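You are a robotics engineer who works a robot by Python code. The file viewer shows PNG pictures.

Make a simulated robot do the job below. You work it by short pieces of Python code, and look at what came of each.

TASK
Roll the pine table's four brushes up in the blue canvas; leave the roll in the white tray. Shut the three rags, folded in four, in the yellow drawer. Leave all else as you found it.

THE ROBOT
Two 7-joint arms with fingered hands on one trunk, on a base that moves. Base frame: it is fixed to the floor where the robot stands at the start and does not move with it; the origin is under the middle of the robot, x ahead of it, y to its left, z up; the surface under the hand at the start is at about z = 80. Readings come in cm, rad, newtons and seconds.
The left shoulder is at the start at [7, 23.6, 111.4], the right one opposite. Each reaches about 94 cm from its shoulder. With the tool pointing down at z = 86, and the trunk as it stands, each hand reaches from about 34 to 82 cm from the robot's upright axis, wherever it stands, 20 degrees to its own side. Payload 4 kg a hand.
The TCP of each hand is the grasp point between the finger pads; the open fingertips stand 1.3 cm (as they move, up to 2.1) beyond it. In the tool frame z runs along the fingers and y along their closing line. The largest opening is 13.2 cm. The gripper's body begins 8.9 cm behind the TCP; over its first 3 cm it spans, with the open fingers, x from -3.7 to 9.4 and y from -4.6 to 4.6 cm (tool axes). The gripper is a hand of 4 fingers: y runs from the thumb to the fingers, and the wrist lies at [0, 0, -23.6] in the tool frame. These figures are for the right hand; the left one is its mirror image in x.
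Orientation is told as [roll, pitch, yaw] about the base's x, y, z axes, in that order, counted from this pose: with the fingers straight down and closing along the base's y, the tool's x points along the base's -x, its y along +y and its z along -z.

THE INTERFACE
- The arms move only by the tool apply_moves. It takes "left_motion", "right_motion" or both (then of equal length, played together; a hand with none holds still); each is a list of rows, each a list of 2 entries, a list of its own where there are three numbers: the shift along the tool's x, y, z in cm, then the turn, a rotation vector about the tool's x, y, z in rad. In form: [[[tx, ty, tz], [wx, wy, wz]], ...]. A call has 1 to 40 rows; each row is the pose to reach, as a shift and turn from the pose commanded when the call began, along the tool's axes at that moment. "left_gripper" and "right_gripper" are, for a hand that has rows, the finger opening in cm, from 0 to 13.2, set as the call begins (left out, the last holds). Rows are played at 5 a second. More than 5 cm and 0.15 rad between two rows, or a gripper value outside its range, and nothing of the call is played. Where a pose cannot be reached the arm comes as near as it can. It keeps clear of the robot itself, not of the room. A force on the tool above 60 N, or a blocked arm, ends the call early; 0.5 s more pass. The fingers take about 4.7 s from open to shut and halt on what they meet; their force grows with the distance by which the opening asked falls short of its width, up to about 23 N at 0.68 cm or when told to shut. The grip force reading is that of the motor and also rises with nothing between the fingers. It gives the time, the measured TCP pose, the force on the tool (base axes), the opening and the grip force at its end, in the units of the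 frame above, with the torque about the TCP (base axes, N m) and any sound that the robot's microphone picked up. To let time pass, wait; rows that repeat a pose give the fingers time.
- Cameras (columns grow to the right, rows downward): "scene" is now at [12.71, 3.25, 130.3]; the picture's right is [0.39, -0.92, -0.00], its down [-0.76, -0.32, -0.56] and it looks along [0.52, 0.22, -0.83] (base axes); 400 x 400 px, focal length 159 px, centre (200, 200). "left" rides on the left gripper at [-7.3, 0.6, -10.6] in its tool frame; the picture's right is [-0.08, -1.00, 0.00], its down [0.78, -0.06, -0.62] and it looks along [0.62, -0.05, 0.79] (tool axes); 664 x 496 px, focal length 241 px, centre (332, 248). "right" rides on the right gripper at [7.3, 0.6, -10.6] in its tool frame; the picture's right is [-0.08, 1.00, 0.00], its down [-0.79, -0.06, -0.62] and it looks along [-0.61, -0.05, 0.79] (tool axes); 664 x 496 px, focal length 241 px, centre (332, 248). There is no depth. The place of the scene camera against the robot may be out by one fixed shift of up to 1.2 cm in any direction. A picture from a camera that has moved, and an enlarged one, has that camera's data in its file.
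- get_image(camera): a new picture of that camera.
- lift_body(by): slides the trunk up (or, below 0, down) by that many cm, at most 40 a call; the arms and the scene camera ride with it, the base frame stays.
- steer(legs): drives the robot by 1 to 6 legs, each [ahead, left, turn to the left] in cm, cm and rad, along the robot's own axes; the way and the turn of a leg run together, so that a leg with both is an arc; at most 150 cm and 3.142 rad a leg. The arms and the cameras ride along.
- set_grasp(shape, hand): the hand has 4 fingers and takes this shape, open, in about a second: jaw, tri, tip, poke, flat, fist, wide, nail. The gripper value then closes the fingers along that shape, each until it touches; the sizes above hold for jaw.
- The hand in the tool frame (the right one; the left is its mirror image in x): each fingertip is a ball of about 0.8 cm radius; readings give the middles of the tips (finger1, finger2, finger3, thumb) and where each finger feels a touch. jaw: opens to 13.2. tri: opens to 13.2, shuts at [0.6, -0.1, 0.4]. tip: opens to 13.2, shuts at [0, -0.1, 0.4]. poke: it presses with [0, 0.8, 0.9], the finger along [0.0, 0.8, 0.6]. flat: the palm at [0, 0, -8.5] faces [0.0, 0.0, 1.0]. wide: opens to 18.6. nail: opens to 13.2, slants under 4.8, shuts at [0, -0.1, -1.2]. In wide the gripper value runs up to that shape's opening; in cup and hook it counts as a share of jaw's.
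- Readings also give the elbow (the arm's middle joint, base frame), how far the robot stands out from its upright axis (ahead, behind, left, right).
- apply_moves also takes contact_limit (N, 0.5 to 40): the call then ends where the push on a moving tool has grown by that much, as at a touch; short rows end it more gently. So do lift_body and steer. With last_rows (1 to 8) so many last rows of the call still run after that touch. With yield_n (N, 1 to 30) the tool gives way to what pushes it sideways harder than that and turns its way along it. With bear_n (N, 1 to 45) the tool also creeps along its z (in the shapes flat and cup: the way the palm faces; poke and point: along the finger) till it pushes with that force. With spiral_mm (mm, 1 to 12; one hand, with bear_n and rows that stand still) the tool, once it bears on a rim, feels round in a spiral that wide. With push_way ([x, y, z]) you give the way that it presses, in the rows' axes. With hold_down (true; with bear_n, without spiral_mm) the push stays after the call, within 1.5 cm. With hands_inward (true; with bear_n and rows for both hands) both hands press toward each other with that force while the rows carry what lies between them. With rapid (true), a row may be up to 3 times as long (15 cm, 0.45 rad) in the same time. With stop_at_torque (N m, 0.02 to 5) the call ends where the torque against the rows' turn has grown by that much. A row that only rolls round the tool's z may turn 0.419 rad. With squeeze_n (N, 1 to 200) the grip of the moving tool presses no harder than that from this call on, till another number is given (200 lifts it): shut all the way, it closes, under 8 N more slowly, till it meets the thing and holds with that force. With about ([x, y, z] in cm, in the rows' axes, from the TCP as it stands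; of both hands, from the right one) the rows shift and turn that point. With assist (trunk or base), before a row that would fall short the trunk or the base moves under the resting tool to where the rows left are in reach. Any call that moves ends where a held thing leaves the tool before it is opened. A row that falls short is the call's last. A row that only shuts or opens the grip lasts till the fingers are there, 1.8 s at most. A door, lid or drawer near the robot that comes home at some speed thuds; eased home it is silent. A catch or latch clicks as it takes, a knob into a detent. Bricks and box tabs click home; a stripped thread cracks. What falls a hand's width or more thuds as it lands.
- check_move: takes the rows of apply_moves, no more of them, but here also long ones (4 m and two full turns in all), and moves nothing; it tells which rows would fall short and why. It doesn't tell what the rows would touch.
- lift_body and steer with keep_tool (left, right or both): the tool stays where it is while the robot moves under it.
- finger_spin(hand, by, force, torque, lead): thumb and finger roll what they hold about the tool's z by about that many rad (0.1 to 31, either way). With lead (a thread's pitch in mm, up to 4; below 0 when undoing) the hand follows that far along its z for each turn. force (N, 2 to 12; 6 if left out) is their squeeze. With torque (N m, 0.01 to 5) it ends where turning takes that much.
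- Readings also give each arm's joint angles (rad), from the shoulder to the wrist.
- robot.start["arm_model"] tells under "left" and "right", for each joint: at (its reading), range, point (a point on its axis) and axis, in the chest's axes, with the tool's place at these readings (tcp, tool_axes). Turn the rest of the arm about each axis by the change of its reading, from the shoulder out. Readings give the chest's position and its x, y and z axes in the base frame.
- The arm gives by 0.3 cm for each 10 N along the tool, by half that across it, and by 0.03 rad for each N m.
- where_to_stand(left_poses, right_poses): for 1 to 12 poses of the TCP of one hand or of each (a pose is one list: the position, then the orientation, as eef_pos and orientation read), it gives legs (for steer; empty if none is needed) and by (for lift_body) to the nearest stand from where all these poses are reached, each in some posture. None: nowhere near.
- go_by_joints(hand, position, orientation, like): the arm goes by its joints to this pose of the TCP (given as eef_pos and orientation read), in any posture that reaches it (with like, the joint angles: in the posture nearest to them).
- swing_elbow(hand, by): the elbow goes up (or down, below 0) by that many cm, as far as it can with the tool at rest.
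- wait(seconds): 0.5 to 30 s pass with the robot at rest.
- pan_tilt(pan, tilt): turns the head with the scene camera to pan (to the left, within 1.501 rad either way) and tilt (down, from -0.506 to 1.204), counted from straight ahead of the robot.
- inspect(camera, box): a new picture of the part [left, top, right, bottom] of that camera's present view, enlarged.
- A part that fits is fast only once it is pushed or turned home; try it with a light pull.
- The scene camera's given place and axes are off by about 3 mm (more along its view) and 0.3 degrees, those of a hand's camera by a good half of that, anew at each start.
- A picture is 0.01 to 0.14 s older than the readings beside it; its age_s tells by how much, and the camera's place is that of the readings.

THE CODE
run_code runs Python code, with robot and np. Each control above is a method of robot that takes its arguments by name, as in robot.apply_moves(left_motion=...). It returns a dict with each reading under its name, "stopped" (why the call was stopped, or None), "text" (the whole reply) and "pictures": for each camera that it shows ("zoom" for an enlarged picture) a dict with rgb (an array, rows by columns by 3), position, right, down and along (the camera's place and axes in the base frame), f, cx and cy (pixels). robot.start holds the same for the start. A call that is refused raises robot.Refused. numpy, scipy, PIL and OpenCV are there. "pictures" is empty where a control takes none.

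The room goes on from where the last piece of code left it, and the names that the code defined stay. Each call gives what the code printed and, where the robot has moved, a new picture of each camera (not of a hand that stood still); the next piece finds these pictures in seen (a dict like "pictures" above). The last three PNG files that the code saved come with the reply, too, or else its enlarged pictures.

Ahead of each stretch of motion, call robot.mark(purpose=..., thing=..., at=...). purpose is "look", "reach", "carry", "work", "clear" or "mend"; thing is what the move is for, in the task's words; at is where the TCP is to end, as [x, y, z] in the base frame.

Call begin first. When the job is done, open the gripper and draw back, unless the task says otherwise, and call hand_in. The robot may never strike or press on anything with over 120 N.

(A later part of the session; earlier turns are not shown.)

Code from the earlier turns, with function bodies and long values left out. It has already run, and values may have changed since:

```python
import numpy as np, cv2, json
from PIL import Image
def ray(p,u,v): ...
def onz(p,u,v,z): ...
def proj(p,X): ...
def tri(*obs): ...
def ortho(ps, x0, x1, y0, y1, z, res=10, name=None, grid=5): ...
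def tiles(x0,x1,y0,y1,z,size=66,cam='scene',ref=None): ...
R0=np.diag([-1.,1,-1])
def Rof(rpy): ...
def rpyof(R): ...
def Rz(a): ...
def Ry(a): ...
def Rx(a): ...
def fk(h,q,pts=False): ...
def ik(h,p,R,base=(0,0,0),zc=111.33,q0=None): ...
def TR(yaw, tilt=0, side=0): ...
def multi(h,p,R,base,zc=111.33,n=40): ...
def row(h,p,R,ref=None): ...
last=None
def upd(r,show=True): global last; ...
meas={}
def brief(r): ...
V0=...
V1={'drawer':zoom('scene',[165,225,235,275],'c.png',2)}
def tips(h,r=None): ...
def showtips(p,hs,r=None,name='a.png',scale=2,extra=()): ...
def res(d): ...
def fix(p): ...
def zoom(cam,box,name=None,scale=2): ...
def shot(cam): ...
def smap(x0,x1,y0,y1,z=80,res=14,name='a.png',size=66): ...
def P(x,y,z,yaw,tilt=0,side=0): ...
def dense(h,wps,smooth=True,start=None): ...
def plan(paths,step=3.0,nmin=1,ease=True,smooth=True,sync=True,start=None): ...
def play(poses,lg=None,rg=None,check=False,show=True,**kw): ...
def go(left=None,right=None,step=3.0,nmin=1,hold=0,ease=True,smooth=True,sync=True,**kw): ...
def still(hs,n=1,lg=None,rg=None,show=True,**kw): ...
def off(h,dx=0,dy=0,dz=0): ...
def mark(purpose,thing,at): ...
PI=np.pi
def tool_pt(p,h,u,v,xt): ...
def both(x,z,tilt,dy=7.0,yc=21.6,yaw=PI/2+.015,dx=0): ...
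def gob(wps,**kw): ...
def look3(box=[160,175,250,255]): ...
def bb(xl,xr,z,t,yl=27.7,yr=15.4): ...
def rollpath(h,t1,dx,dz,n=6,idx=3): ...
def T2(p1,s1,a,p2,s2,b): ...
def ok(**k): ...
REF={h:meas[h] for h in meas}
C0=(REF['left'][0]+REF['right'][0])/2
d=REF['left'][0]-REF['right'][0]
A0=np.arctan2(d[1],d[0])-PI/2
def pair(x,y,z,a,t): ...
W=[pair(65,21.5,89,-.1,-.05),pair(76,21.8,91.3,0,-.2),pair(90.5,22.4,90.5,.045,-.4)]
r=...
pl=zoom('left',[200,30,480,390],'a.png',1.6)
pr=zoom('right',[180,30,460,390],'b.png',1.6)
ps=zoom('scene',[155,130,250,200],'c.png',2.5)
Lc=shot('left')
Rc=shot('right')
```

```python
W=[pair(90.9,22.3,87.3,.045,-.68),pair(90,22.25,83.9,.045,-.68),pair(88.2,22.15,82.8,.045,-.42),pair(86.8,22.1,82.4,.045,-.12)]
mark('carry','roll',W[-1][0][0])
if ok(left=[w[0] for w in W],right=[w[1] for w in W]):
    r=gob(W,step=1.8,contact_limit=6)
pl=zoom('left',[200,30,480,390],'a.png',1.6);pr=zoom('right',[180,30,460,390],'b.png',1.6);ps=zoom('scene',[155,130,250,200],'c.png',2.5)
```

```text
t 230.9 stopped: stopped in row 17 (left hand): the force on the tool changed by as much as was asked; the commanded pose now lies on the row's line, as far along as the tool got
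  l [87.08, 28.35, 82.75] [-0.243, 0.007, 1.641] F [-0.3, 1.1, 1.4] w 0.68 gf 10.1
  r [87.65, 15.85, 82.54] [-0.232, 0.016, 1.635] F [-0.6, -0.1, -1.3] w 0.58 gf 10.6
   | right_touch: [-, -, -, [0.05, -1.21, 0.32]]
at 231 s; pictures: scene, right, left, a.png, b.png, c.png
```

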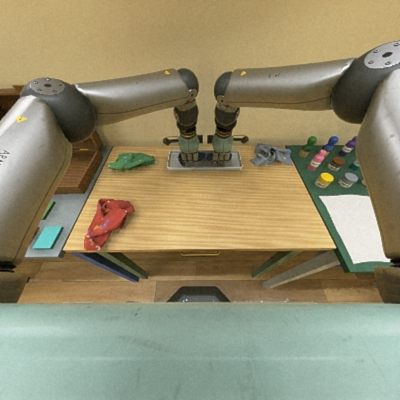

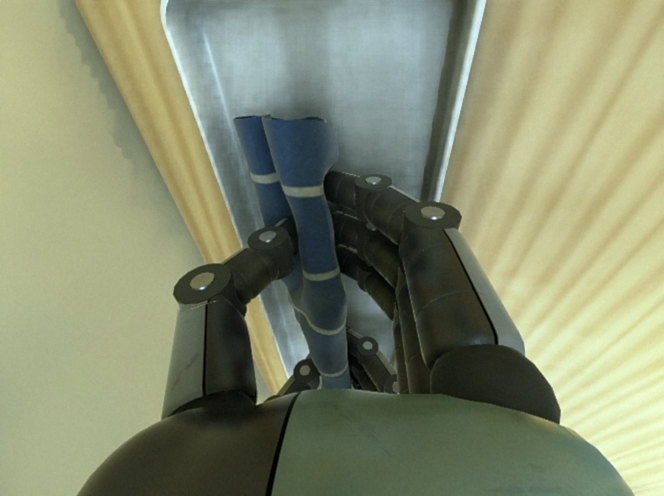

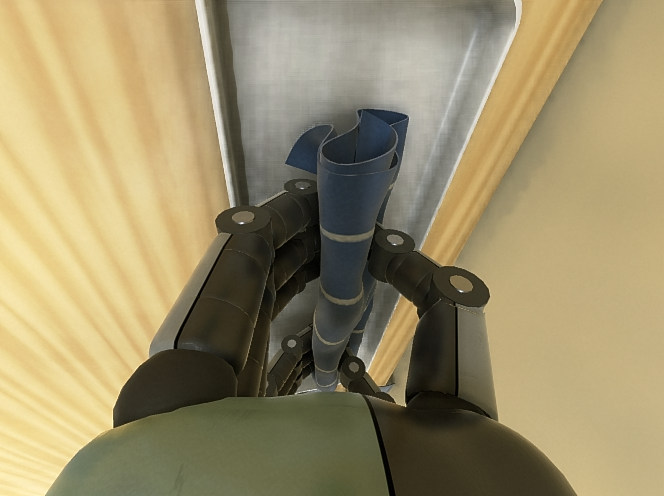

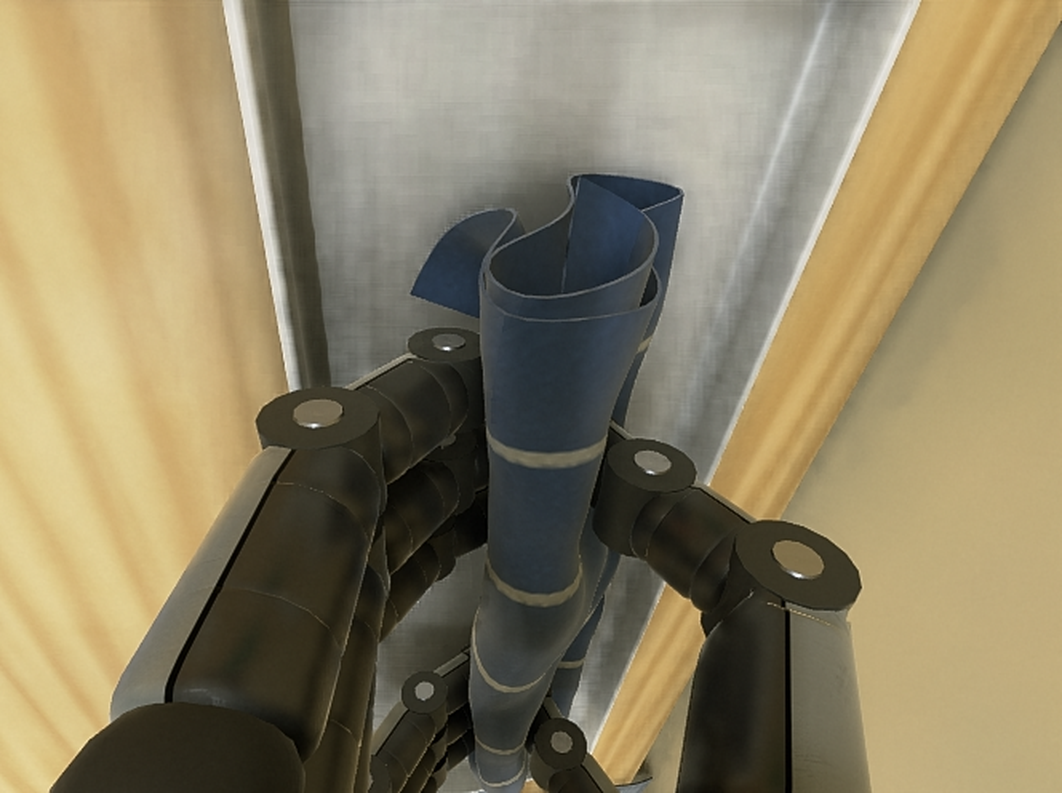

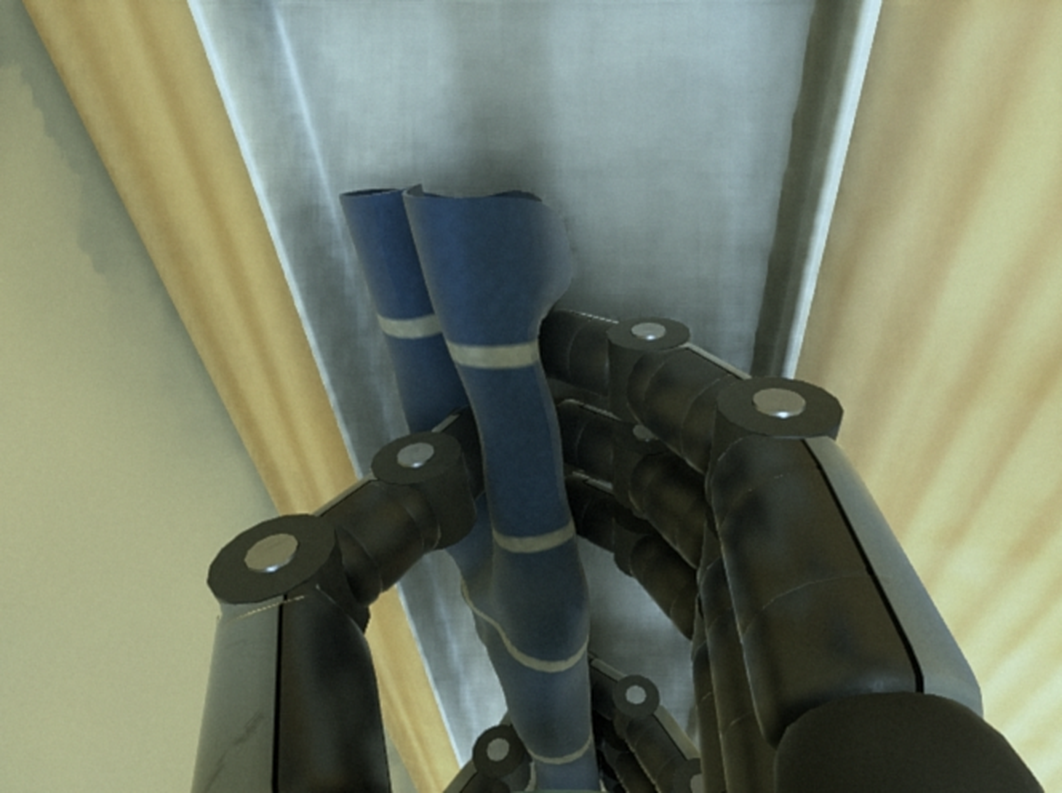

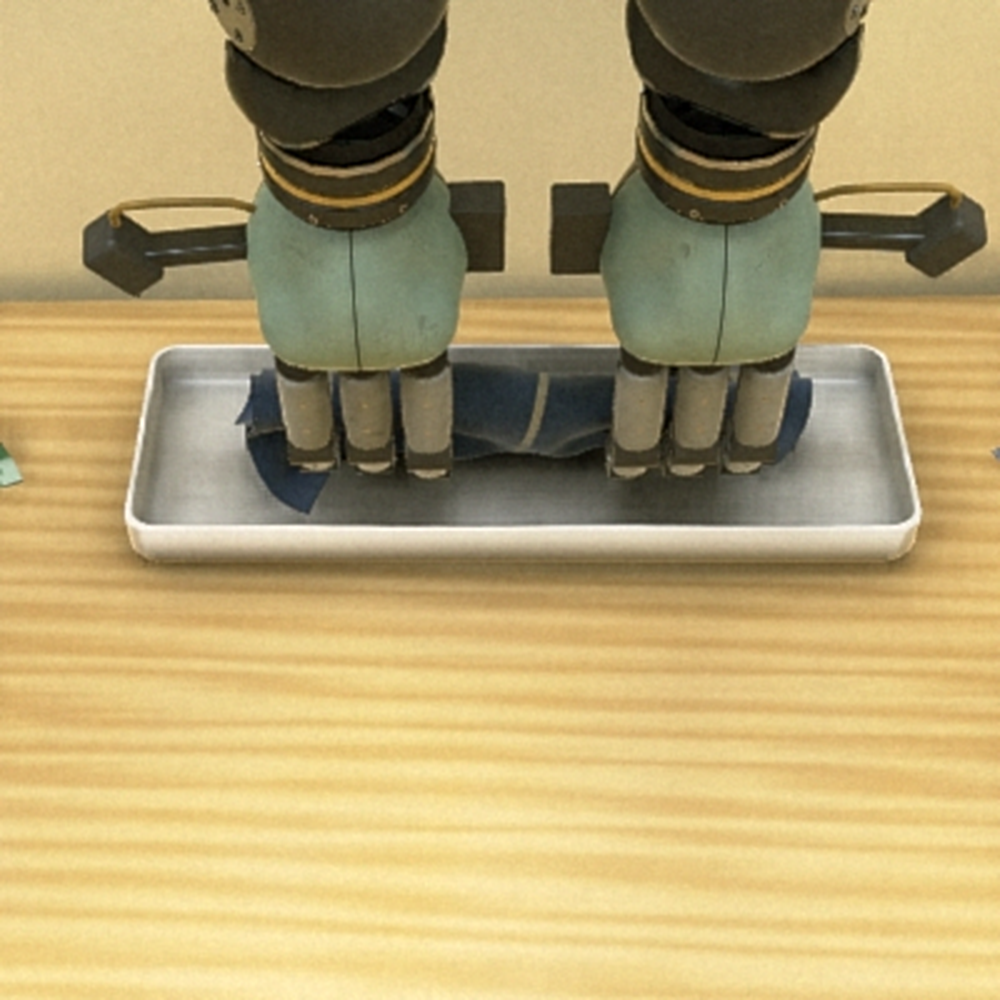

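```python
mark('clear','roll',[84,30,89])
r=go(left=off('left',dx=.3,dz=.3),right=off('right',dx=.3,dz=.3),lg=4.2,rg=4.2,nmin=7,ease=False,show=False)
wl=[off('left',dx=-.6,dz=4),P(84,32,89.5,PI/2+.05,-.25)];wr=[off('right',dx=-.6,dz=4),P(84.5,12,89.5,PI/2+.05,-.25)]
if ok(left=wl,right=wr): r=go(left=wl,right=wr,step=2)
pl=zoom('left',[200,30,480,390],'a.png',1.6);pr=zoom('right',[180,30,460,390],'b.png',1.6);ps=zoom('scene',[160,135,245,185],'c.png',2.8)
```

```text
t 235.6 stopped: None
  l [83.99, 31.99, 89.56] [-0.251, 0.014, 1.62] F [0.0, 0.4, -0.3] w 4.15 gf 0.1
  r [84.55, 12.01, 89.44] [-0.251, 0.014, 1.618] F [-0.7, 0.7, -1.6] w 4.28 gf 0.0
at 236 s; pictures: scene, right, left, a.png, b.png, c.png
```

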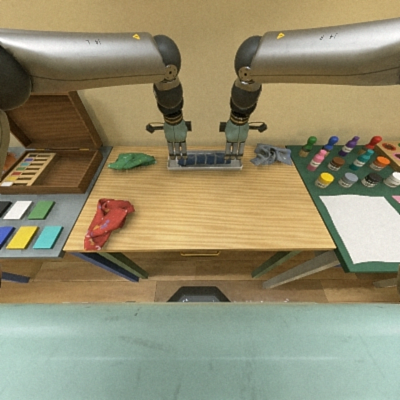

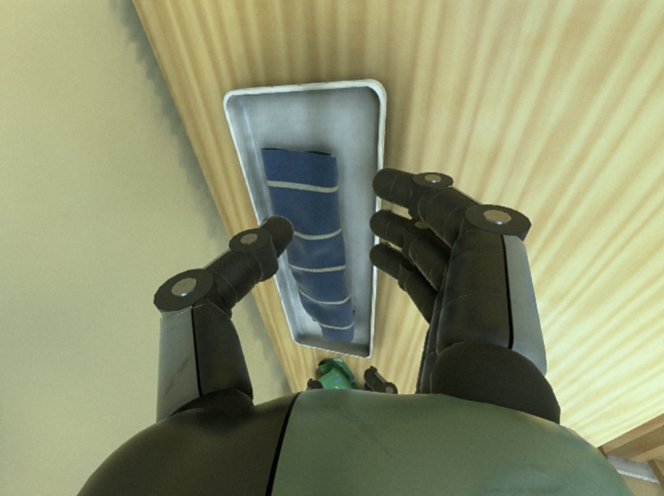

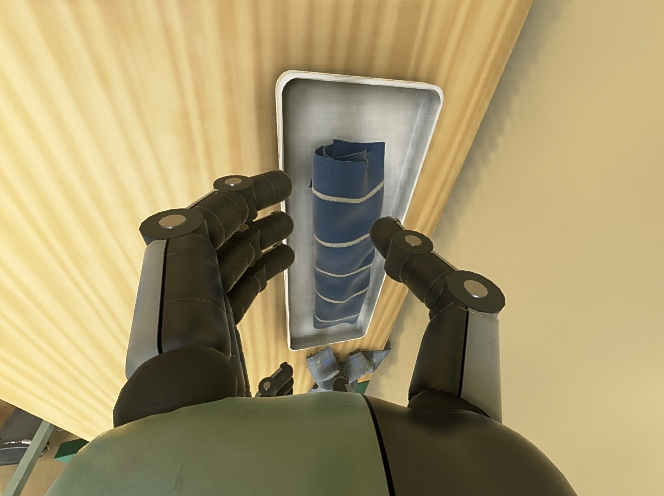

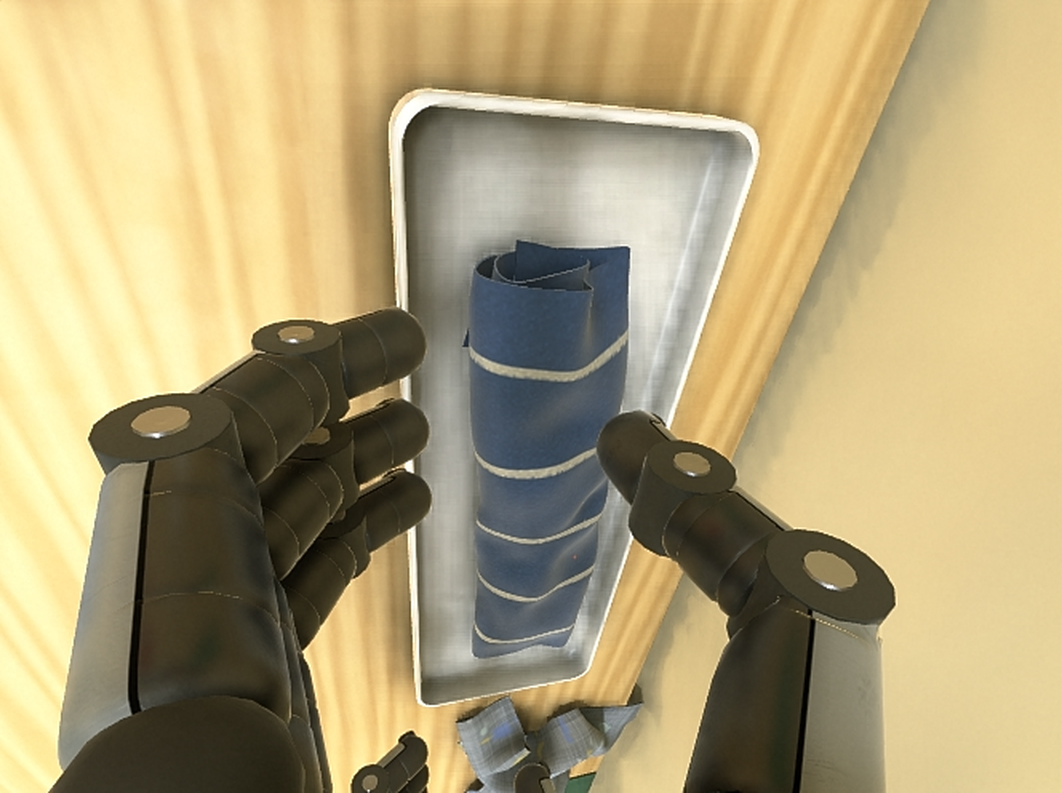

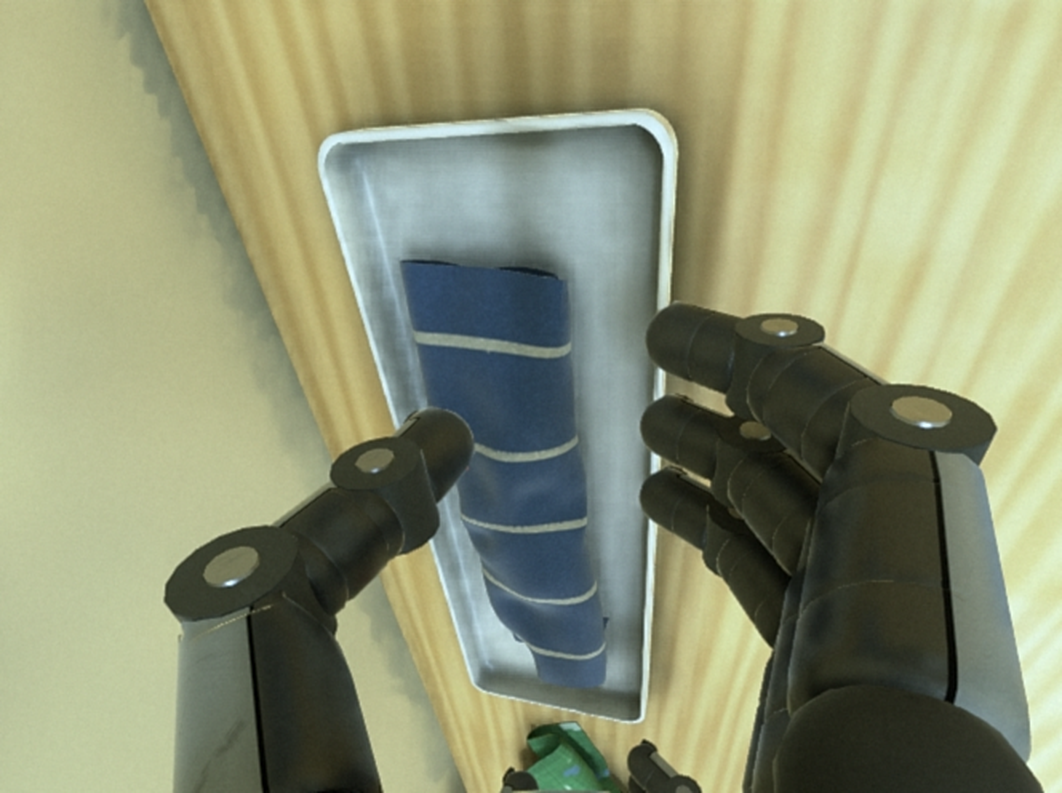

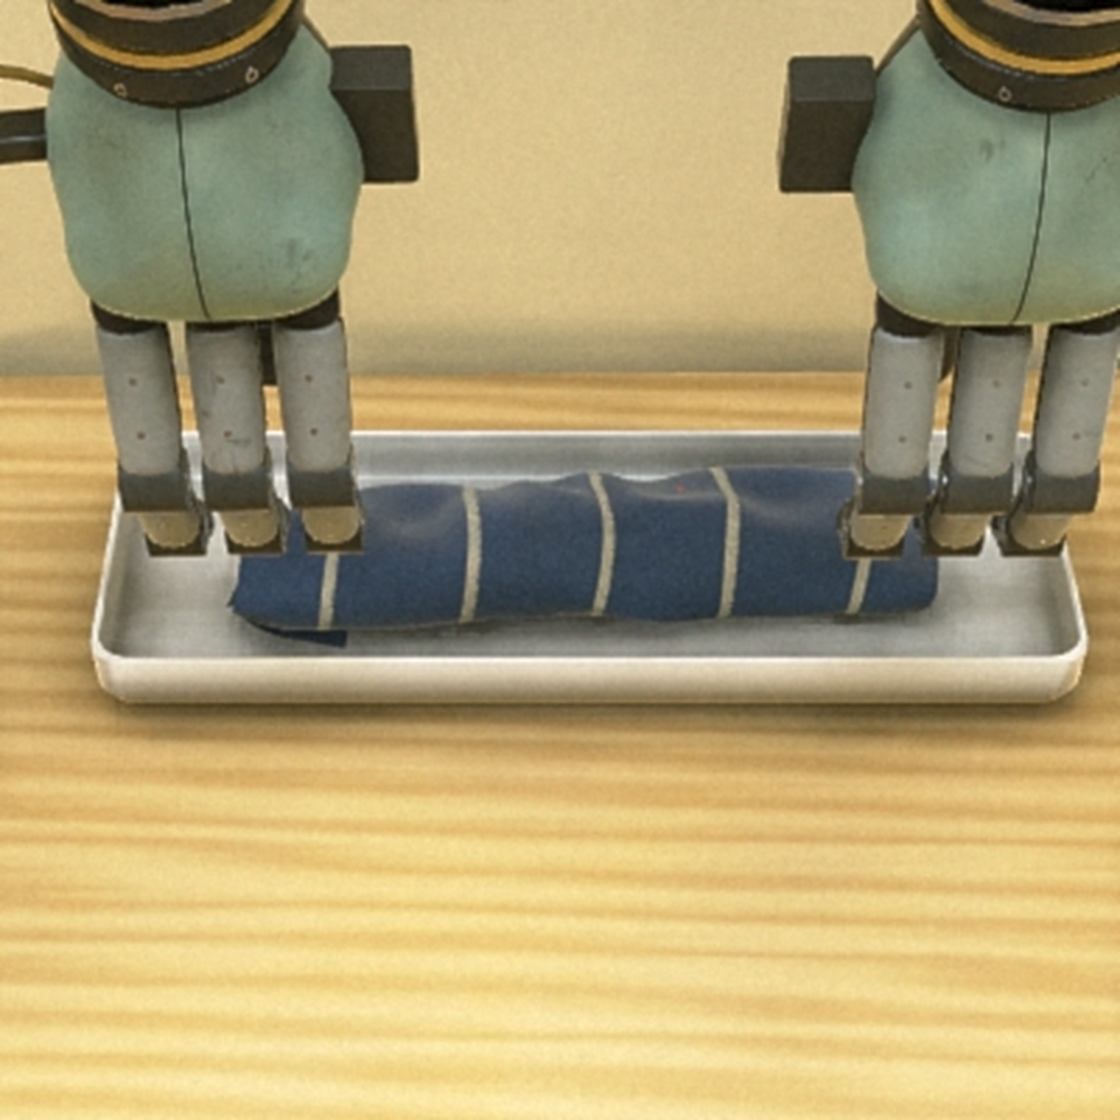

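```python
g=zoom('scene',[103,140,163,182],'a.png',2.8);gr=zoom('scene',[245,135,300,175],'b.png',2.8);rd=zoom('scene',[78,192,142,256],'c.png',2.8)
d0=fix(V0['drawer']);d1=fix(V1['drawer'])
print('handle L',T2(d0,1,(95,138),d1,2,(192,447)),'R',T2(d0,1,(255,186),d1,2,(607,447)))
```

```text
handle L (array([48.19, 29.33, 71.29]), 0.09) R (array([48.97, 15.94, 71.06]), 0.07)
at 236 s; pictures: a.png, b.png, c.png
```

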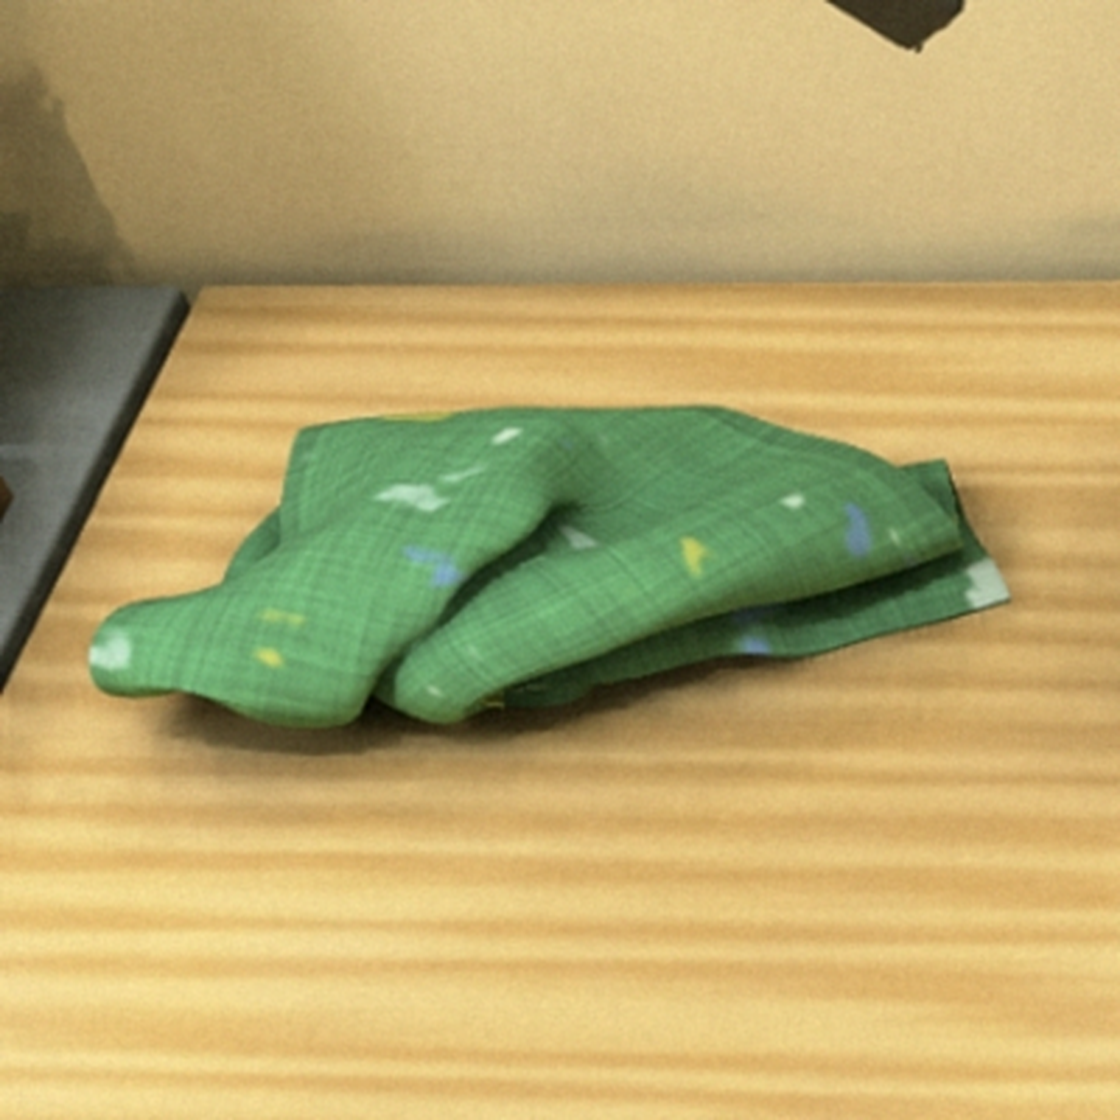

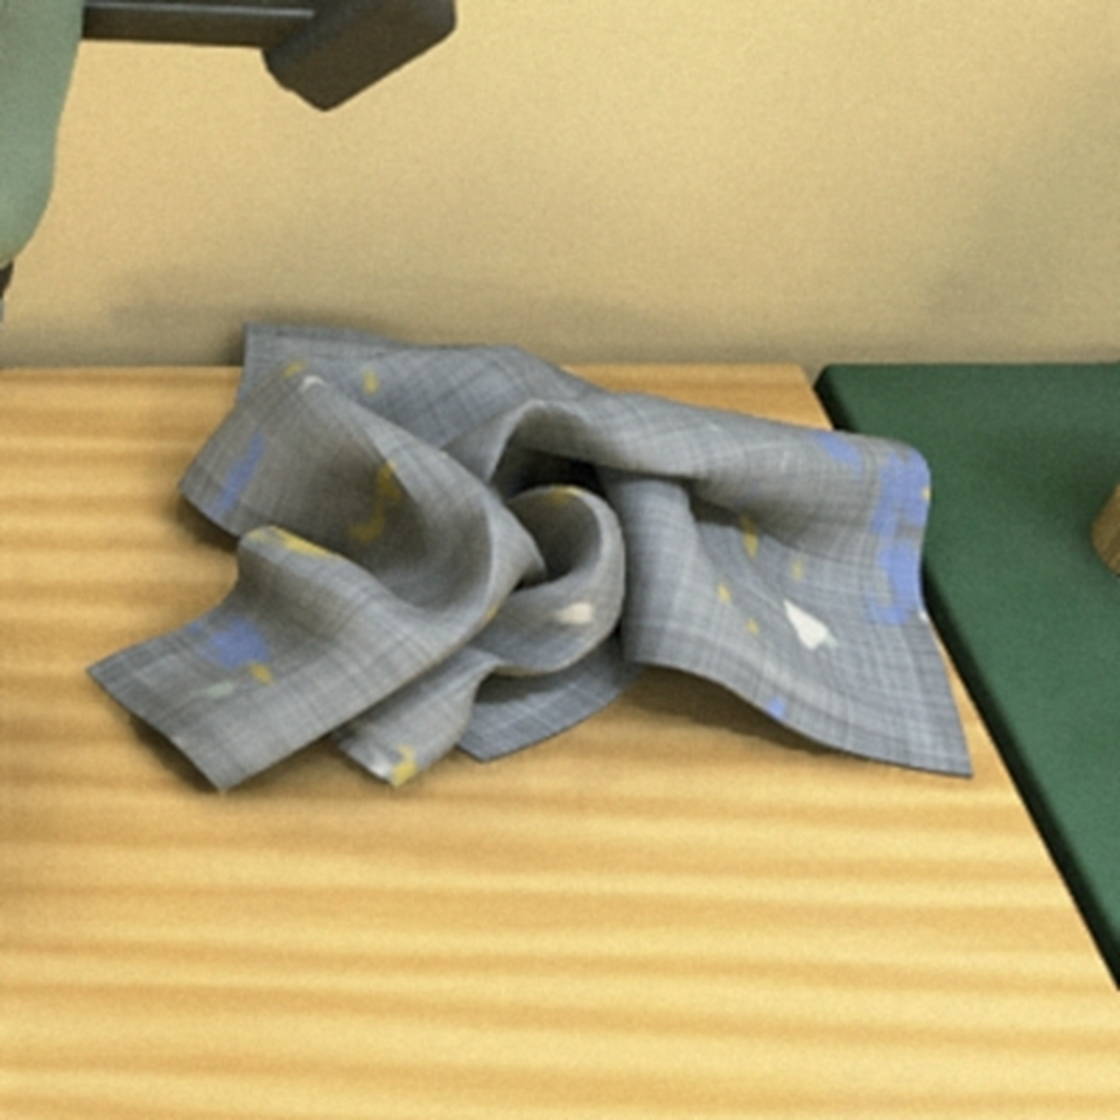

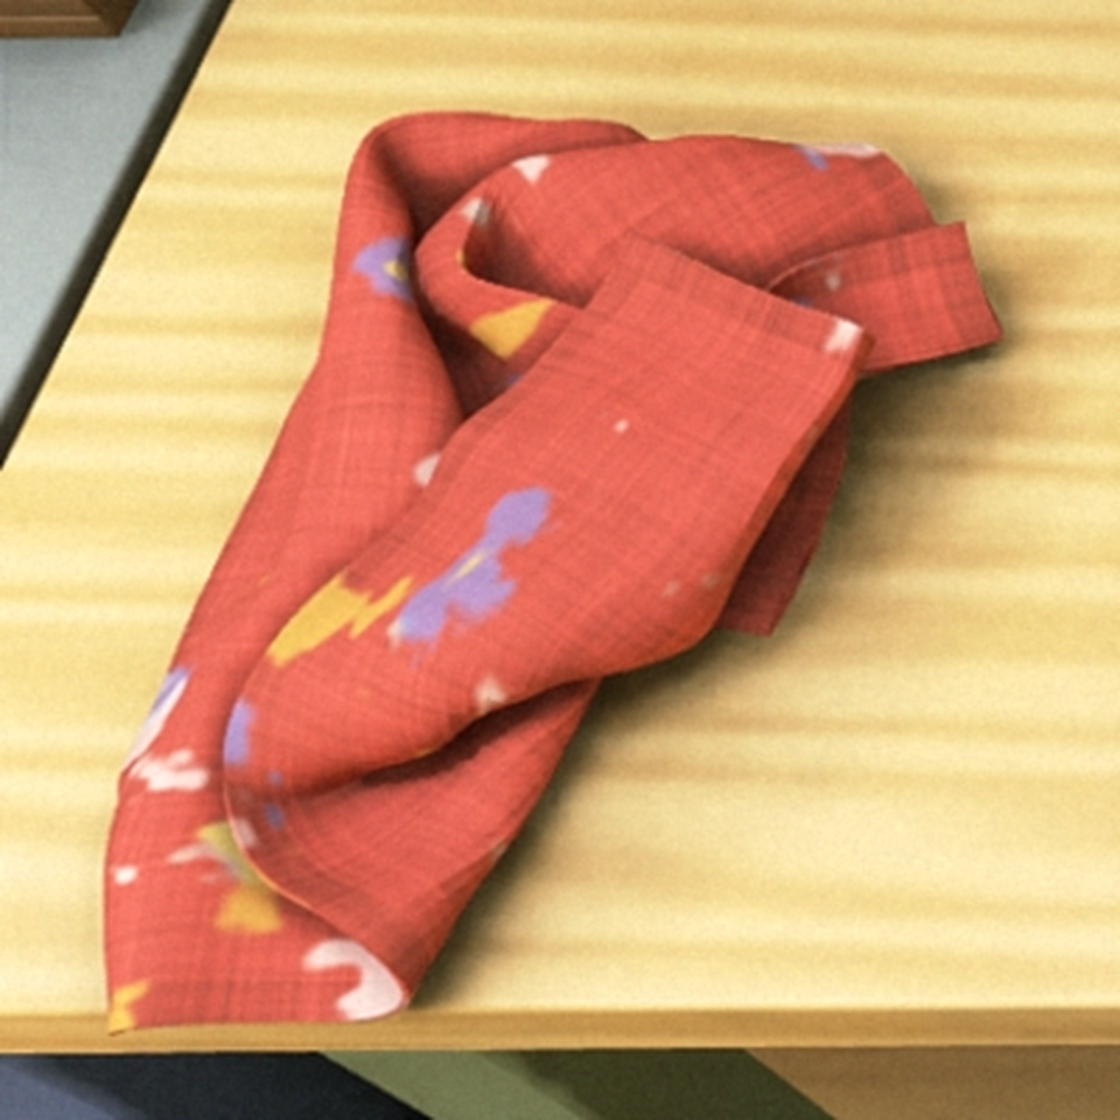

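```python
g0=fix(V0['grey']);pl=zoom('left',[295,335,400,400],'a.png',1.6)
Image.fromarray(g0['rgb']).resize((1000,1000),Image.LANCZOS).save('b.png')
print('G2',T2(gr,2.8,(88,670),g0,1,(79,201)),'fold',T2(gr,2.8,(222,792),g0,1,(103,239)),'hump',T2(gr,2.8,(243,535),g0,1,(133,167)),'G4',T2(gr,2.8,(485,762),g0,1,(188,249)))
print('G1',onz(gr,970/2.8,775/2.8,80.1))
```

```text
G2 (array([90.19,  1.41, 80.17]), 0.01) fold (array([86.45, -1.1 , 80.02]), 0.01) hump (array([91.35, -1.43, 83.11]), 0.04) G4 (array([87.45, -7.03, 80.22]), 0.0)
G1 [ 87.64 -17.84  80.1 ]
at 236 s; pictures: a.png, b.png
```

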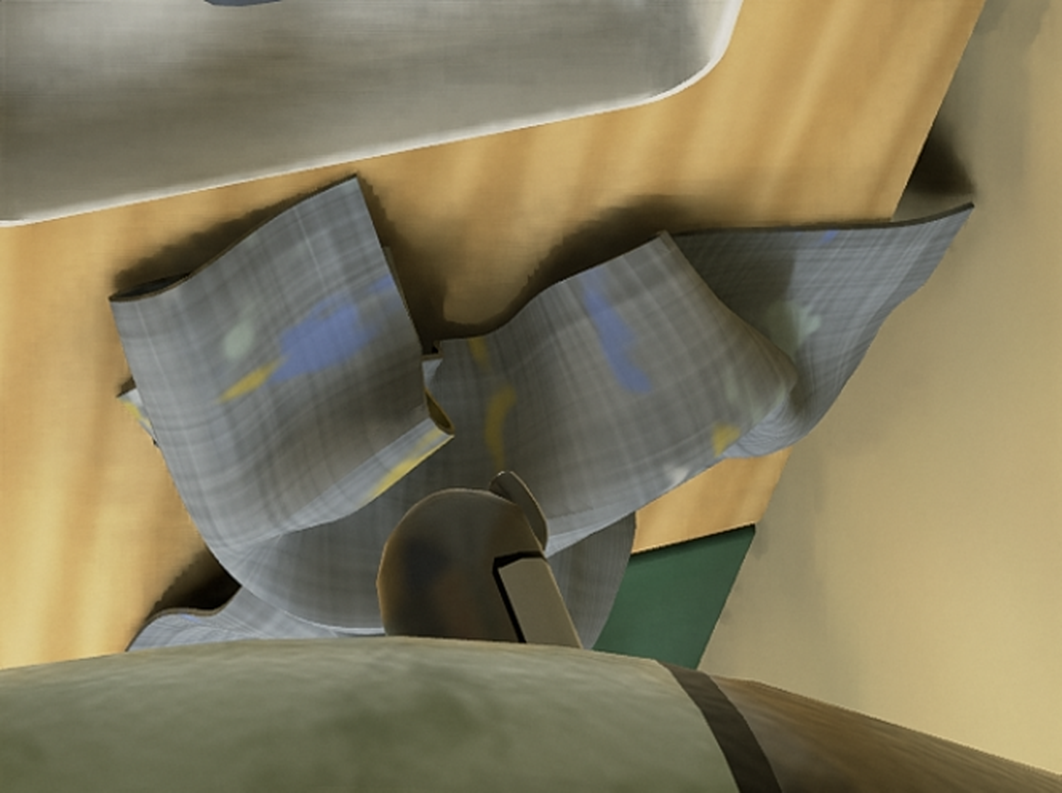

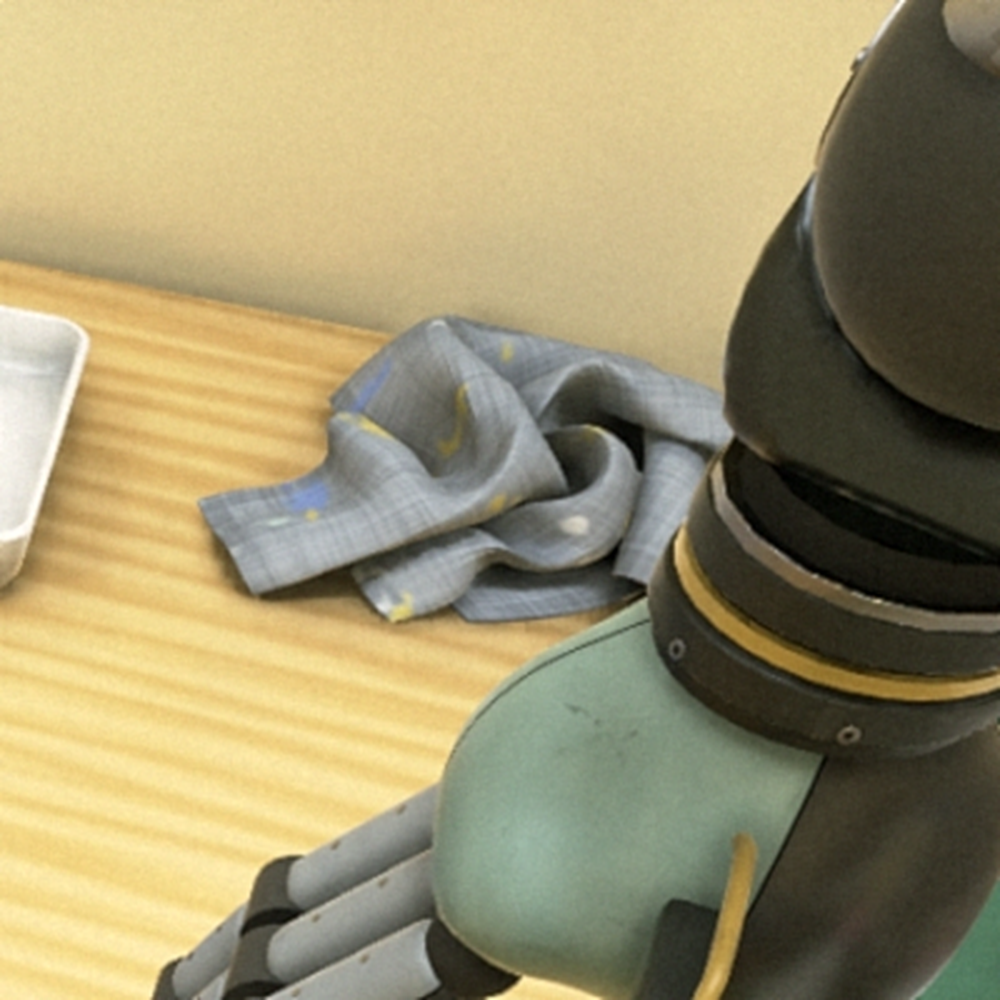

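```python
pn=zoom('scene',[270,125,345,185],'a.png',2.6)
T=smap(76,104,-34,8,80,res=24,name='b.png')
for yaw in(-.75,0,.6):
    print(yaw,ok(right=[P(84,-2,92,.6,0),P(88,-14,90,yaw,0),P(89.6,-15.8,81.3,yaw,0)]))
def ikq(h,p,R,base=None):
    b=base or last['robot x, y, heading'];q,e=ik(h,p,R,b,111.3,[2.1,.4,-2.1,2.0,-1.1,.3,.2]);return round(float(e),1),q.round(2)
for h,p in[('right',[58,30,82]),('right',[55,30,108]),('right',[75,30,92]),('left',[55,14,108]),('left',[58,14,82]),('left',[87,46,81.3])]: print(h,p,ikq(h,p,TR(PI/2)))
```

```text
-0.75 True
0 True
0.6 True
right [58, 30, 82] (0.0, array([ 2.  , -0.01, -1.95,  1.88, -1.07,  0.3 ,  0.36]))
right [55, 30, 108] (0.0, array([ 2.5 ,  0.07, -1.71,  1.76, -1.29,  0.9 ,  0.23]))
right [75, 30, 92] (0.0, array([ 2.16, -0.14, -2.2 ,  1.25, -1.06,  0.77, -0.12]))
left [55, 14, 108] (0.0, array([ 2.51, -0.03, -1.71,  1.67, -1.26,  0.92,  0.17]))
left [58, 14, 82] (0.0, array([ 2.  , -0.12, -1.94,  1.79, -1.07,  0.33,  0.3 ]))
left [87, 46, 81.3] (0.0, array([ 1.85,  0.15, -2.43,  0.87, -1.07,  0.73, -0.82]))
at 236 s; pictures: scene, a.png, b.png
```

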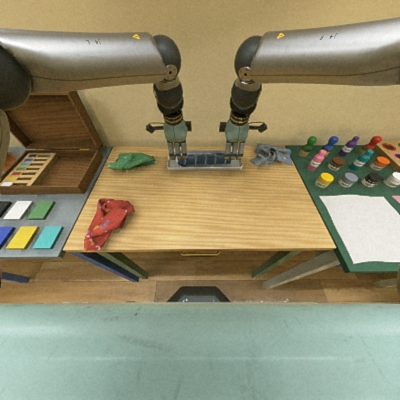

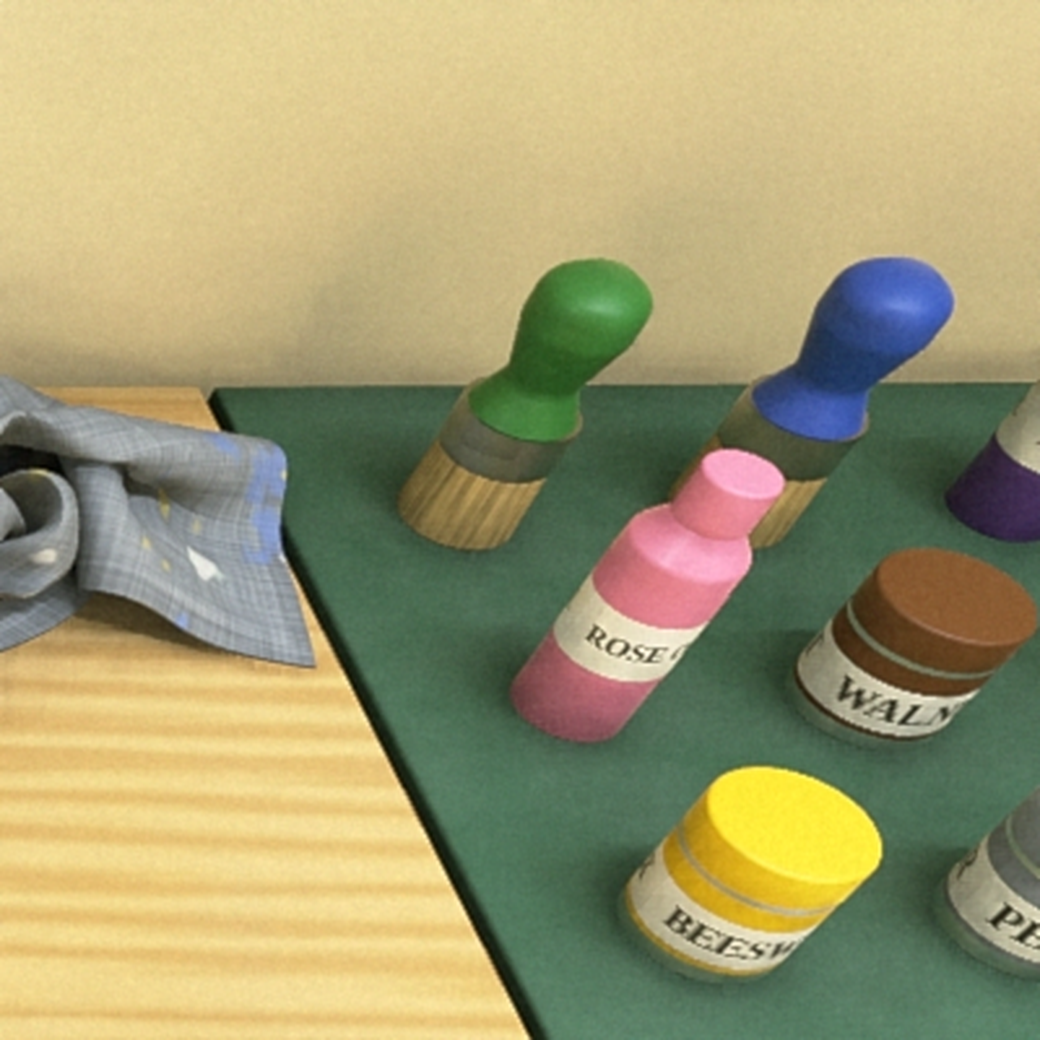

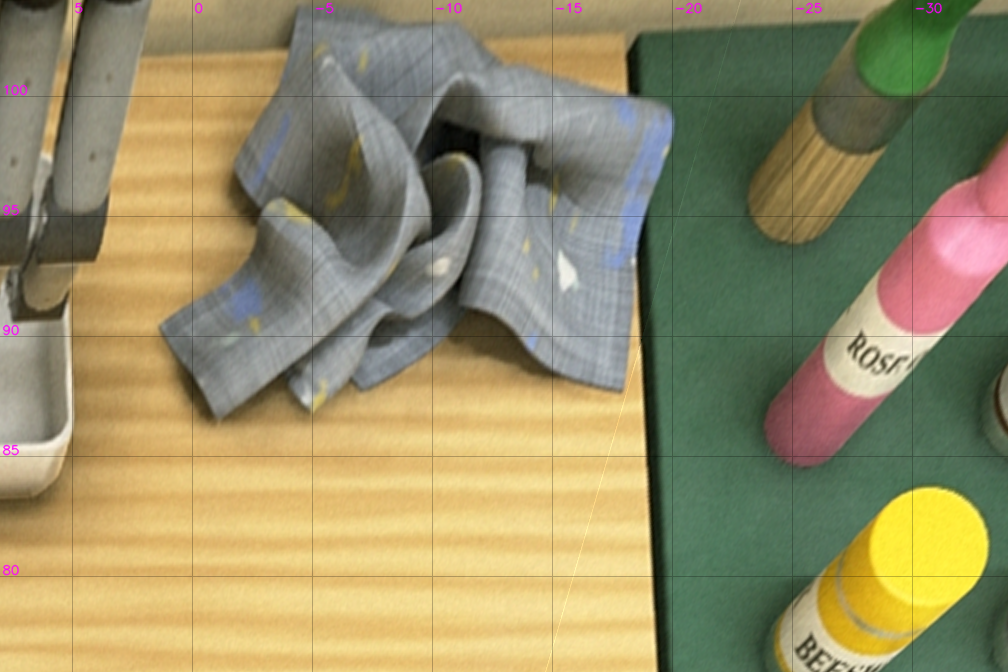

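```python
def PT(x,y,z,yaw,a=0,side=0): return (np.array([x,y,z],float),Rz(yaw-PI/2)@Ry(a)@Rx(side)@Rz(PI/2)@R0)
mark('reach','grey rag',[90,-15.4,85])
wr=[PT(84.5,2,90.5,.9,-.1),PT(88,-11.5,89,-.3,0),PT(89.9,-15.4,85.2,-.75,.025)]
wl=[PT(78,33,91,PI/2,-.15,-.2),PT(69,35,92,PI/2,0,-.5),PT(64,36,92,PI/2,0,-.7)]
if ok(left=wl,right=wr): r=go(left=wl,right=wr,rg=3.0,lg=4.5,step=3.2)
Rc=shot('right');ortho([Rc],82,100,-24,-4,80.2,res=36,name='a.png');zoom('right',[220,100,460,360],'b.png',1.5);print(tips('right'))
```

```text
t 240.6 stopped: None
  l [63.93, 36.12, 91.91] [0.0, 0.7, 1.569] F [-0.1, 0.4, -0.3] w 4.35 gf 0.1
  r [90.14, -15.33, 85.15] [0.028, 0.002, -0.747] F [0.0, 0.1, -0.4] w 2.96 gf 0.0
[[ 90.02 -12.13  84.74]
 [ 91.72 -13.67  84.65]
 [ 93.41 -15.19  84.7 ]
 [ 88.45 -17.18  84.65]]
at 241 s; pictures: scene, right, left, a.png, b.png
```

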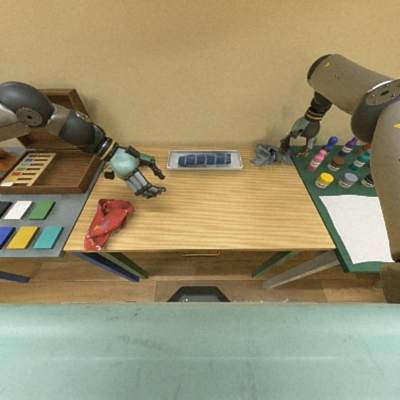

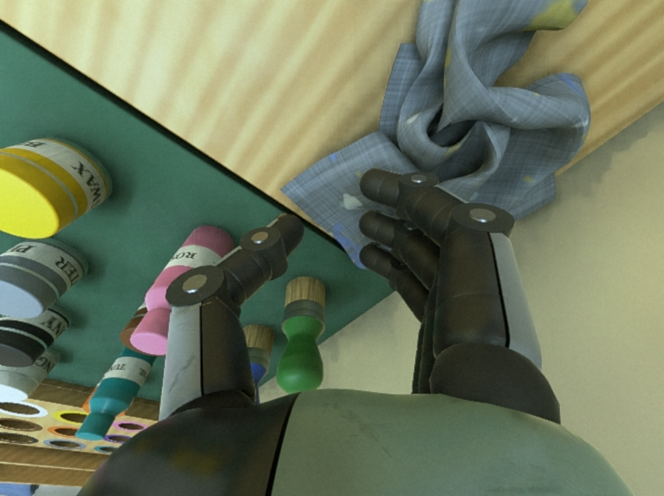

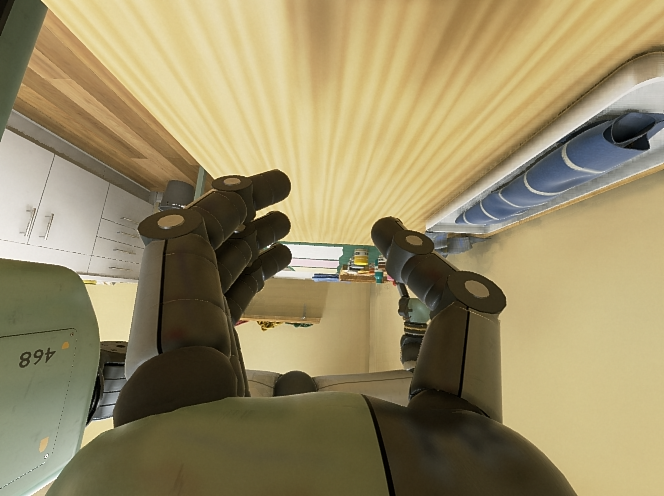

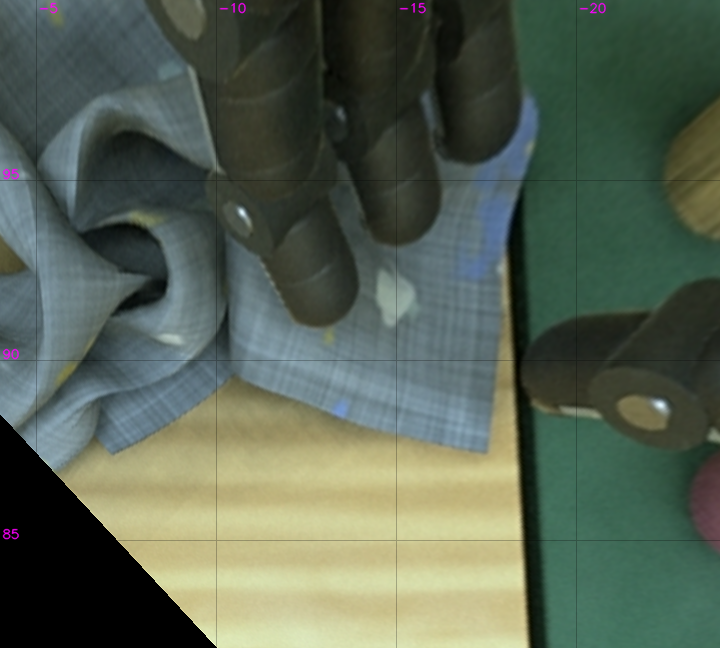

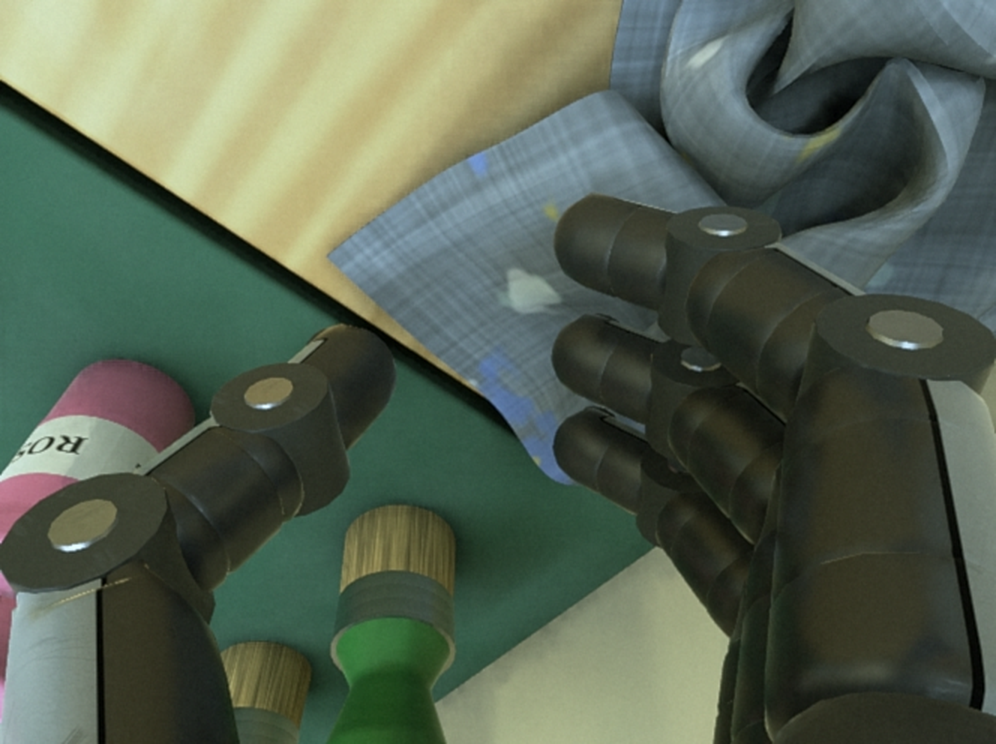

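```python
mark('reach','grey rag',[89.7,-15.2,81.3])
r=go(right=PT(89.7,-15.2,81.4,-.75,.025),step=1.3,show=False)
r=still(['right'],3,bear_n=5)
r=still(['right'],4,rg=1.0,bear_n=5,squeeze_n=14)
zoom('right',[220,100,460,360],'b.png',1.5)
```

```text
t 243.7 stopped: None
  l [63.9, 36.13, 91.91] [0.0, 0.698, 1.569] F [-0.1, 0.3, -0.5] w 4.35 gf 0.0
  r [89.48, -15.26, 81.04] [0.026, -0.002, -0.747] F [-1.4, -0.2, 4.6] w 2.99 gf 0.0
t 245.6 stopped: None
  l [63.9, 36.16, 91.91] [0.0, 0.7, 1.569] F [-0.2, 0.4, -0.4] w 4.35 gf 0.0
  r [89.57, -15.2, 80.76] [0.028, -0.002, -0.747] F [-0.7, 0.6, 7.1] w 0.82 gf 1.8
at 246 s; pictures: scene, right, b.png
```

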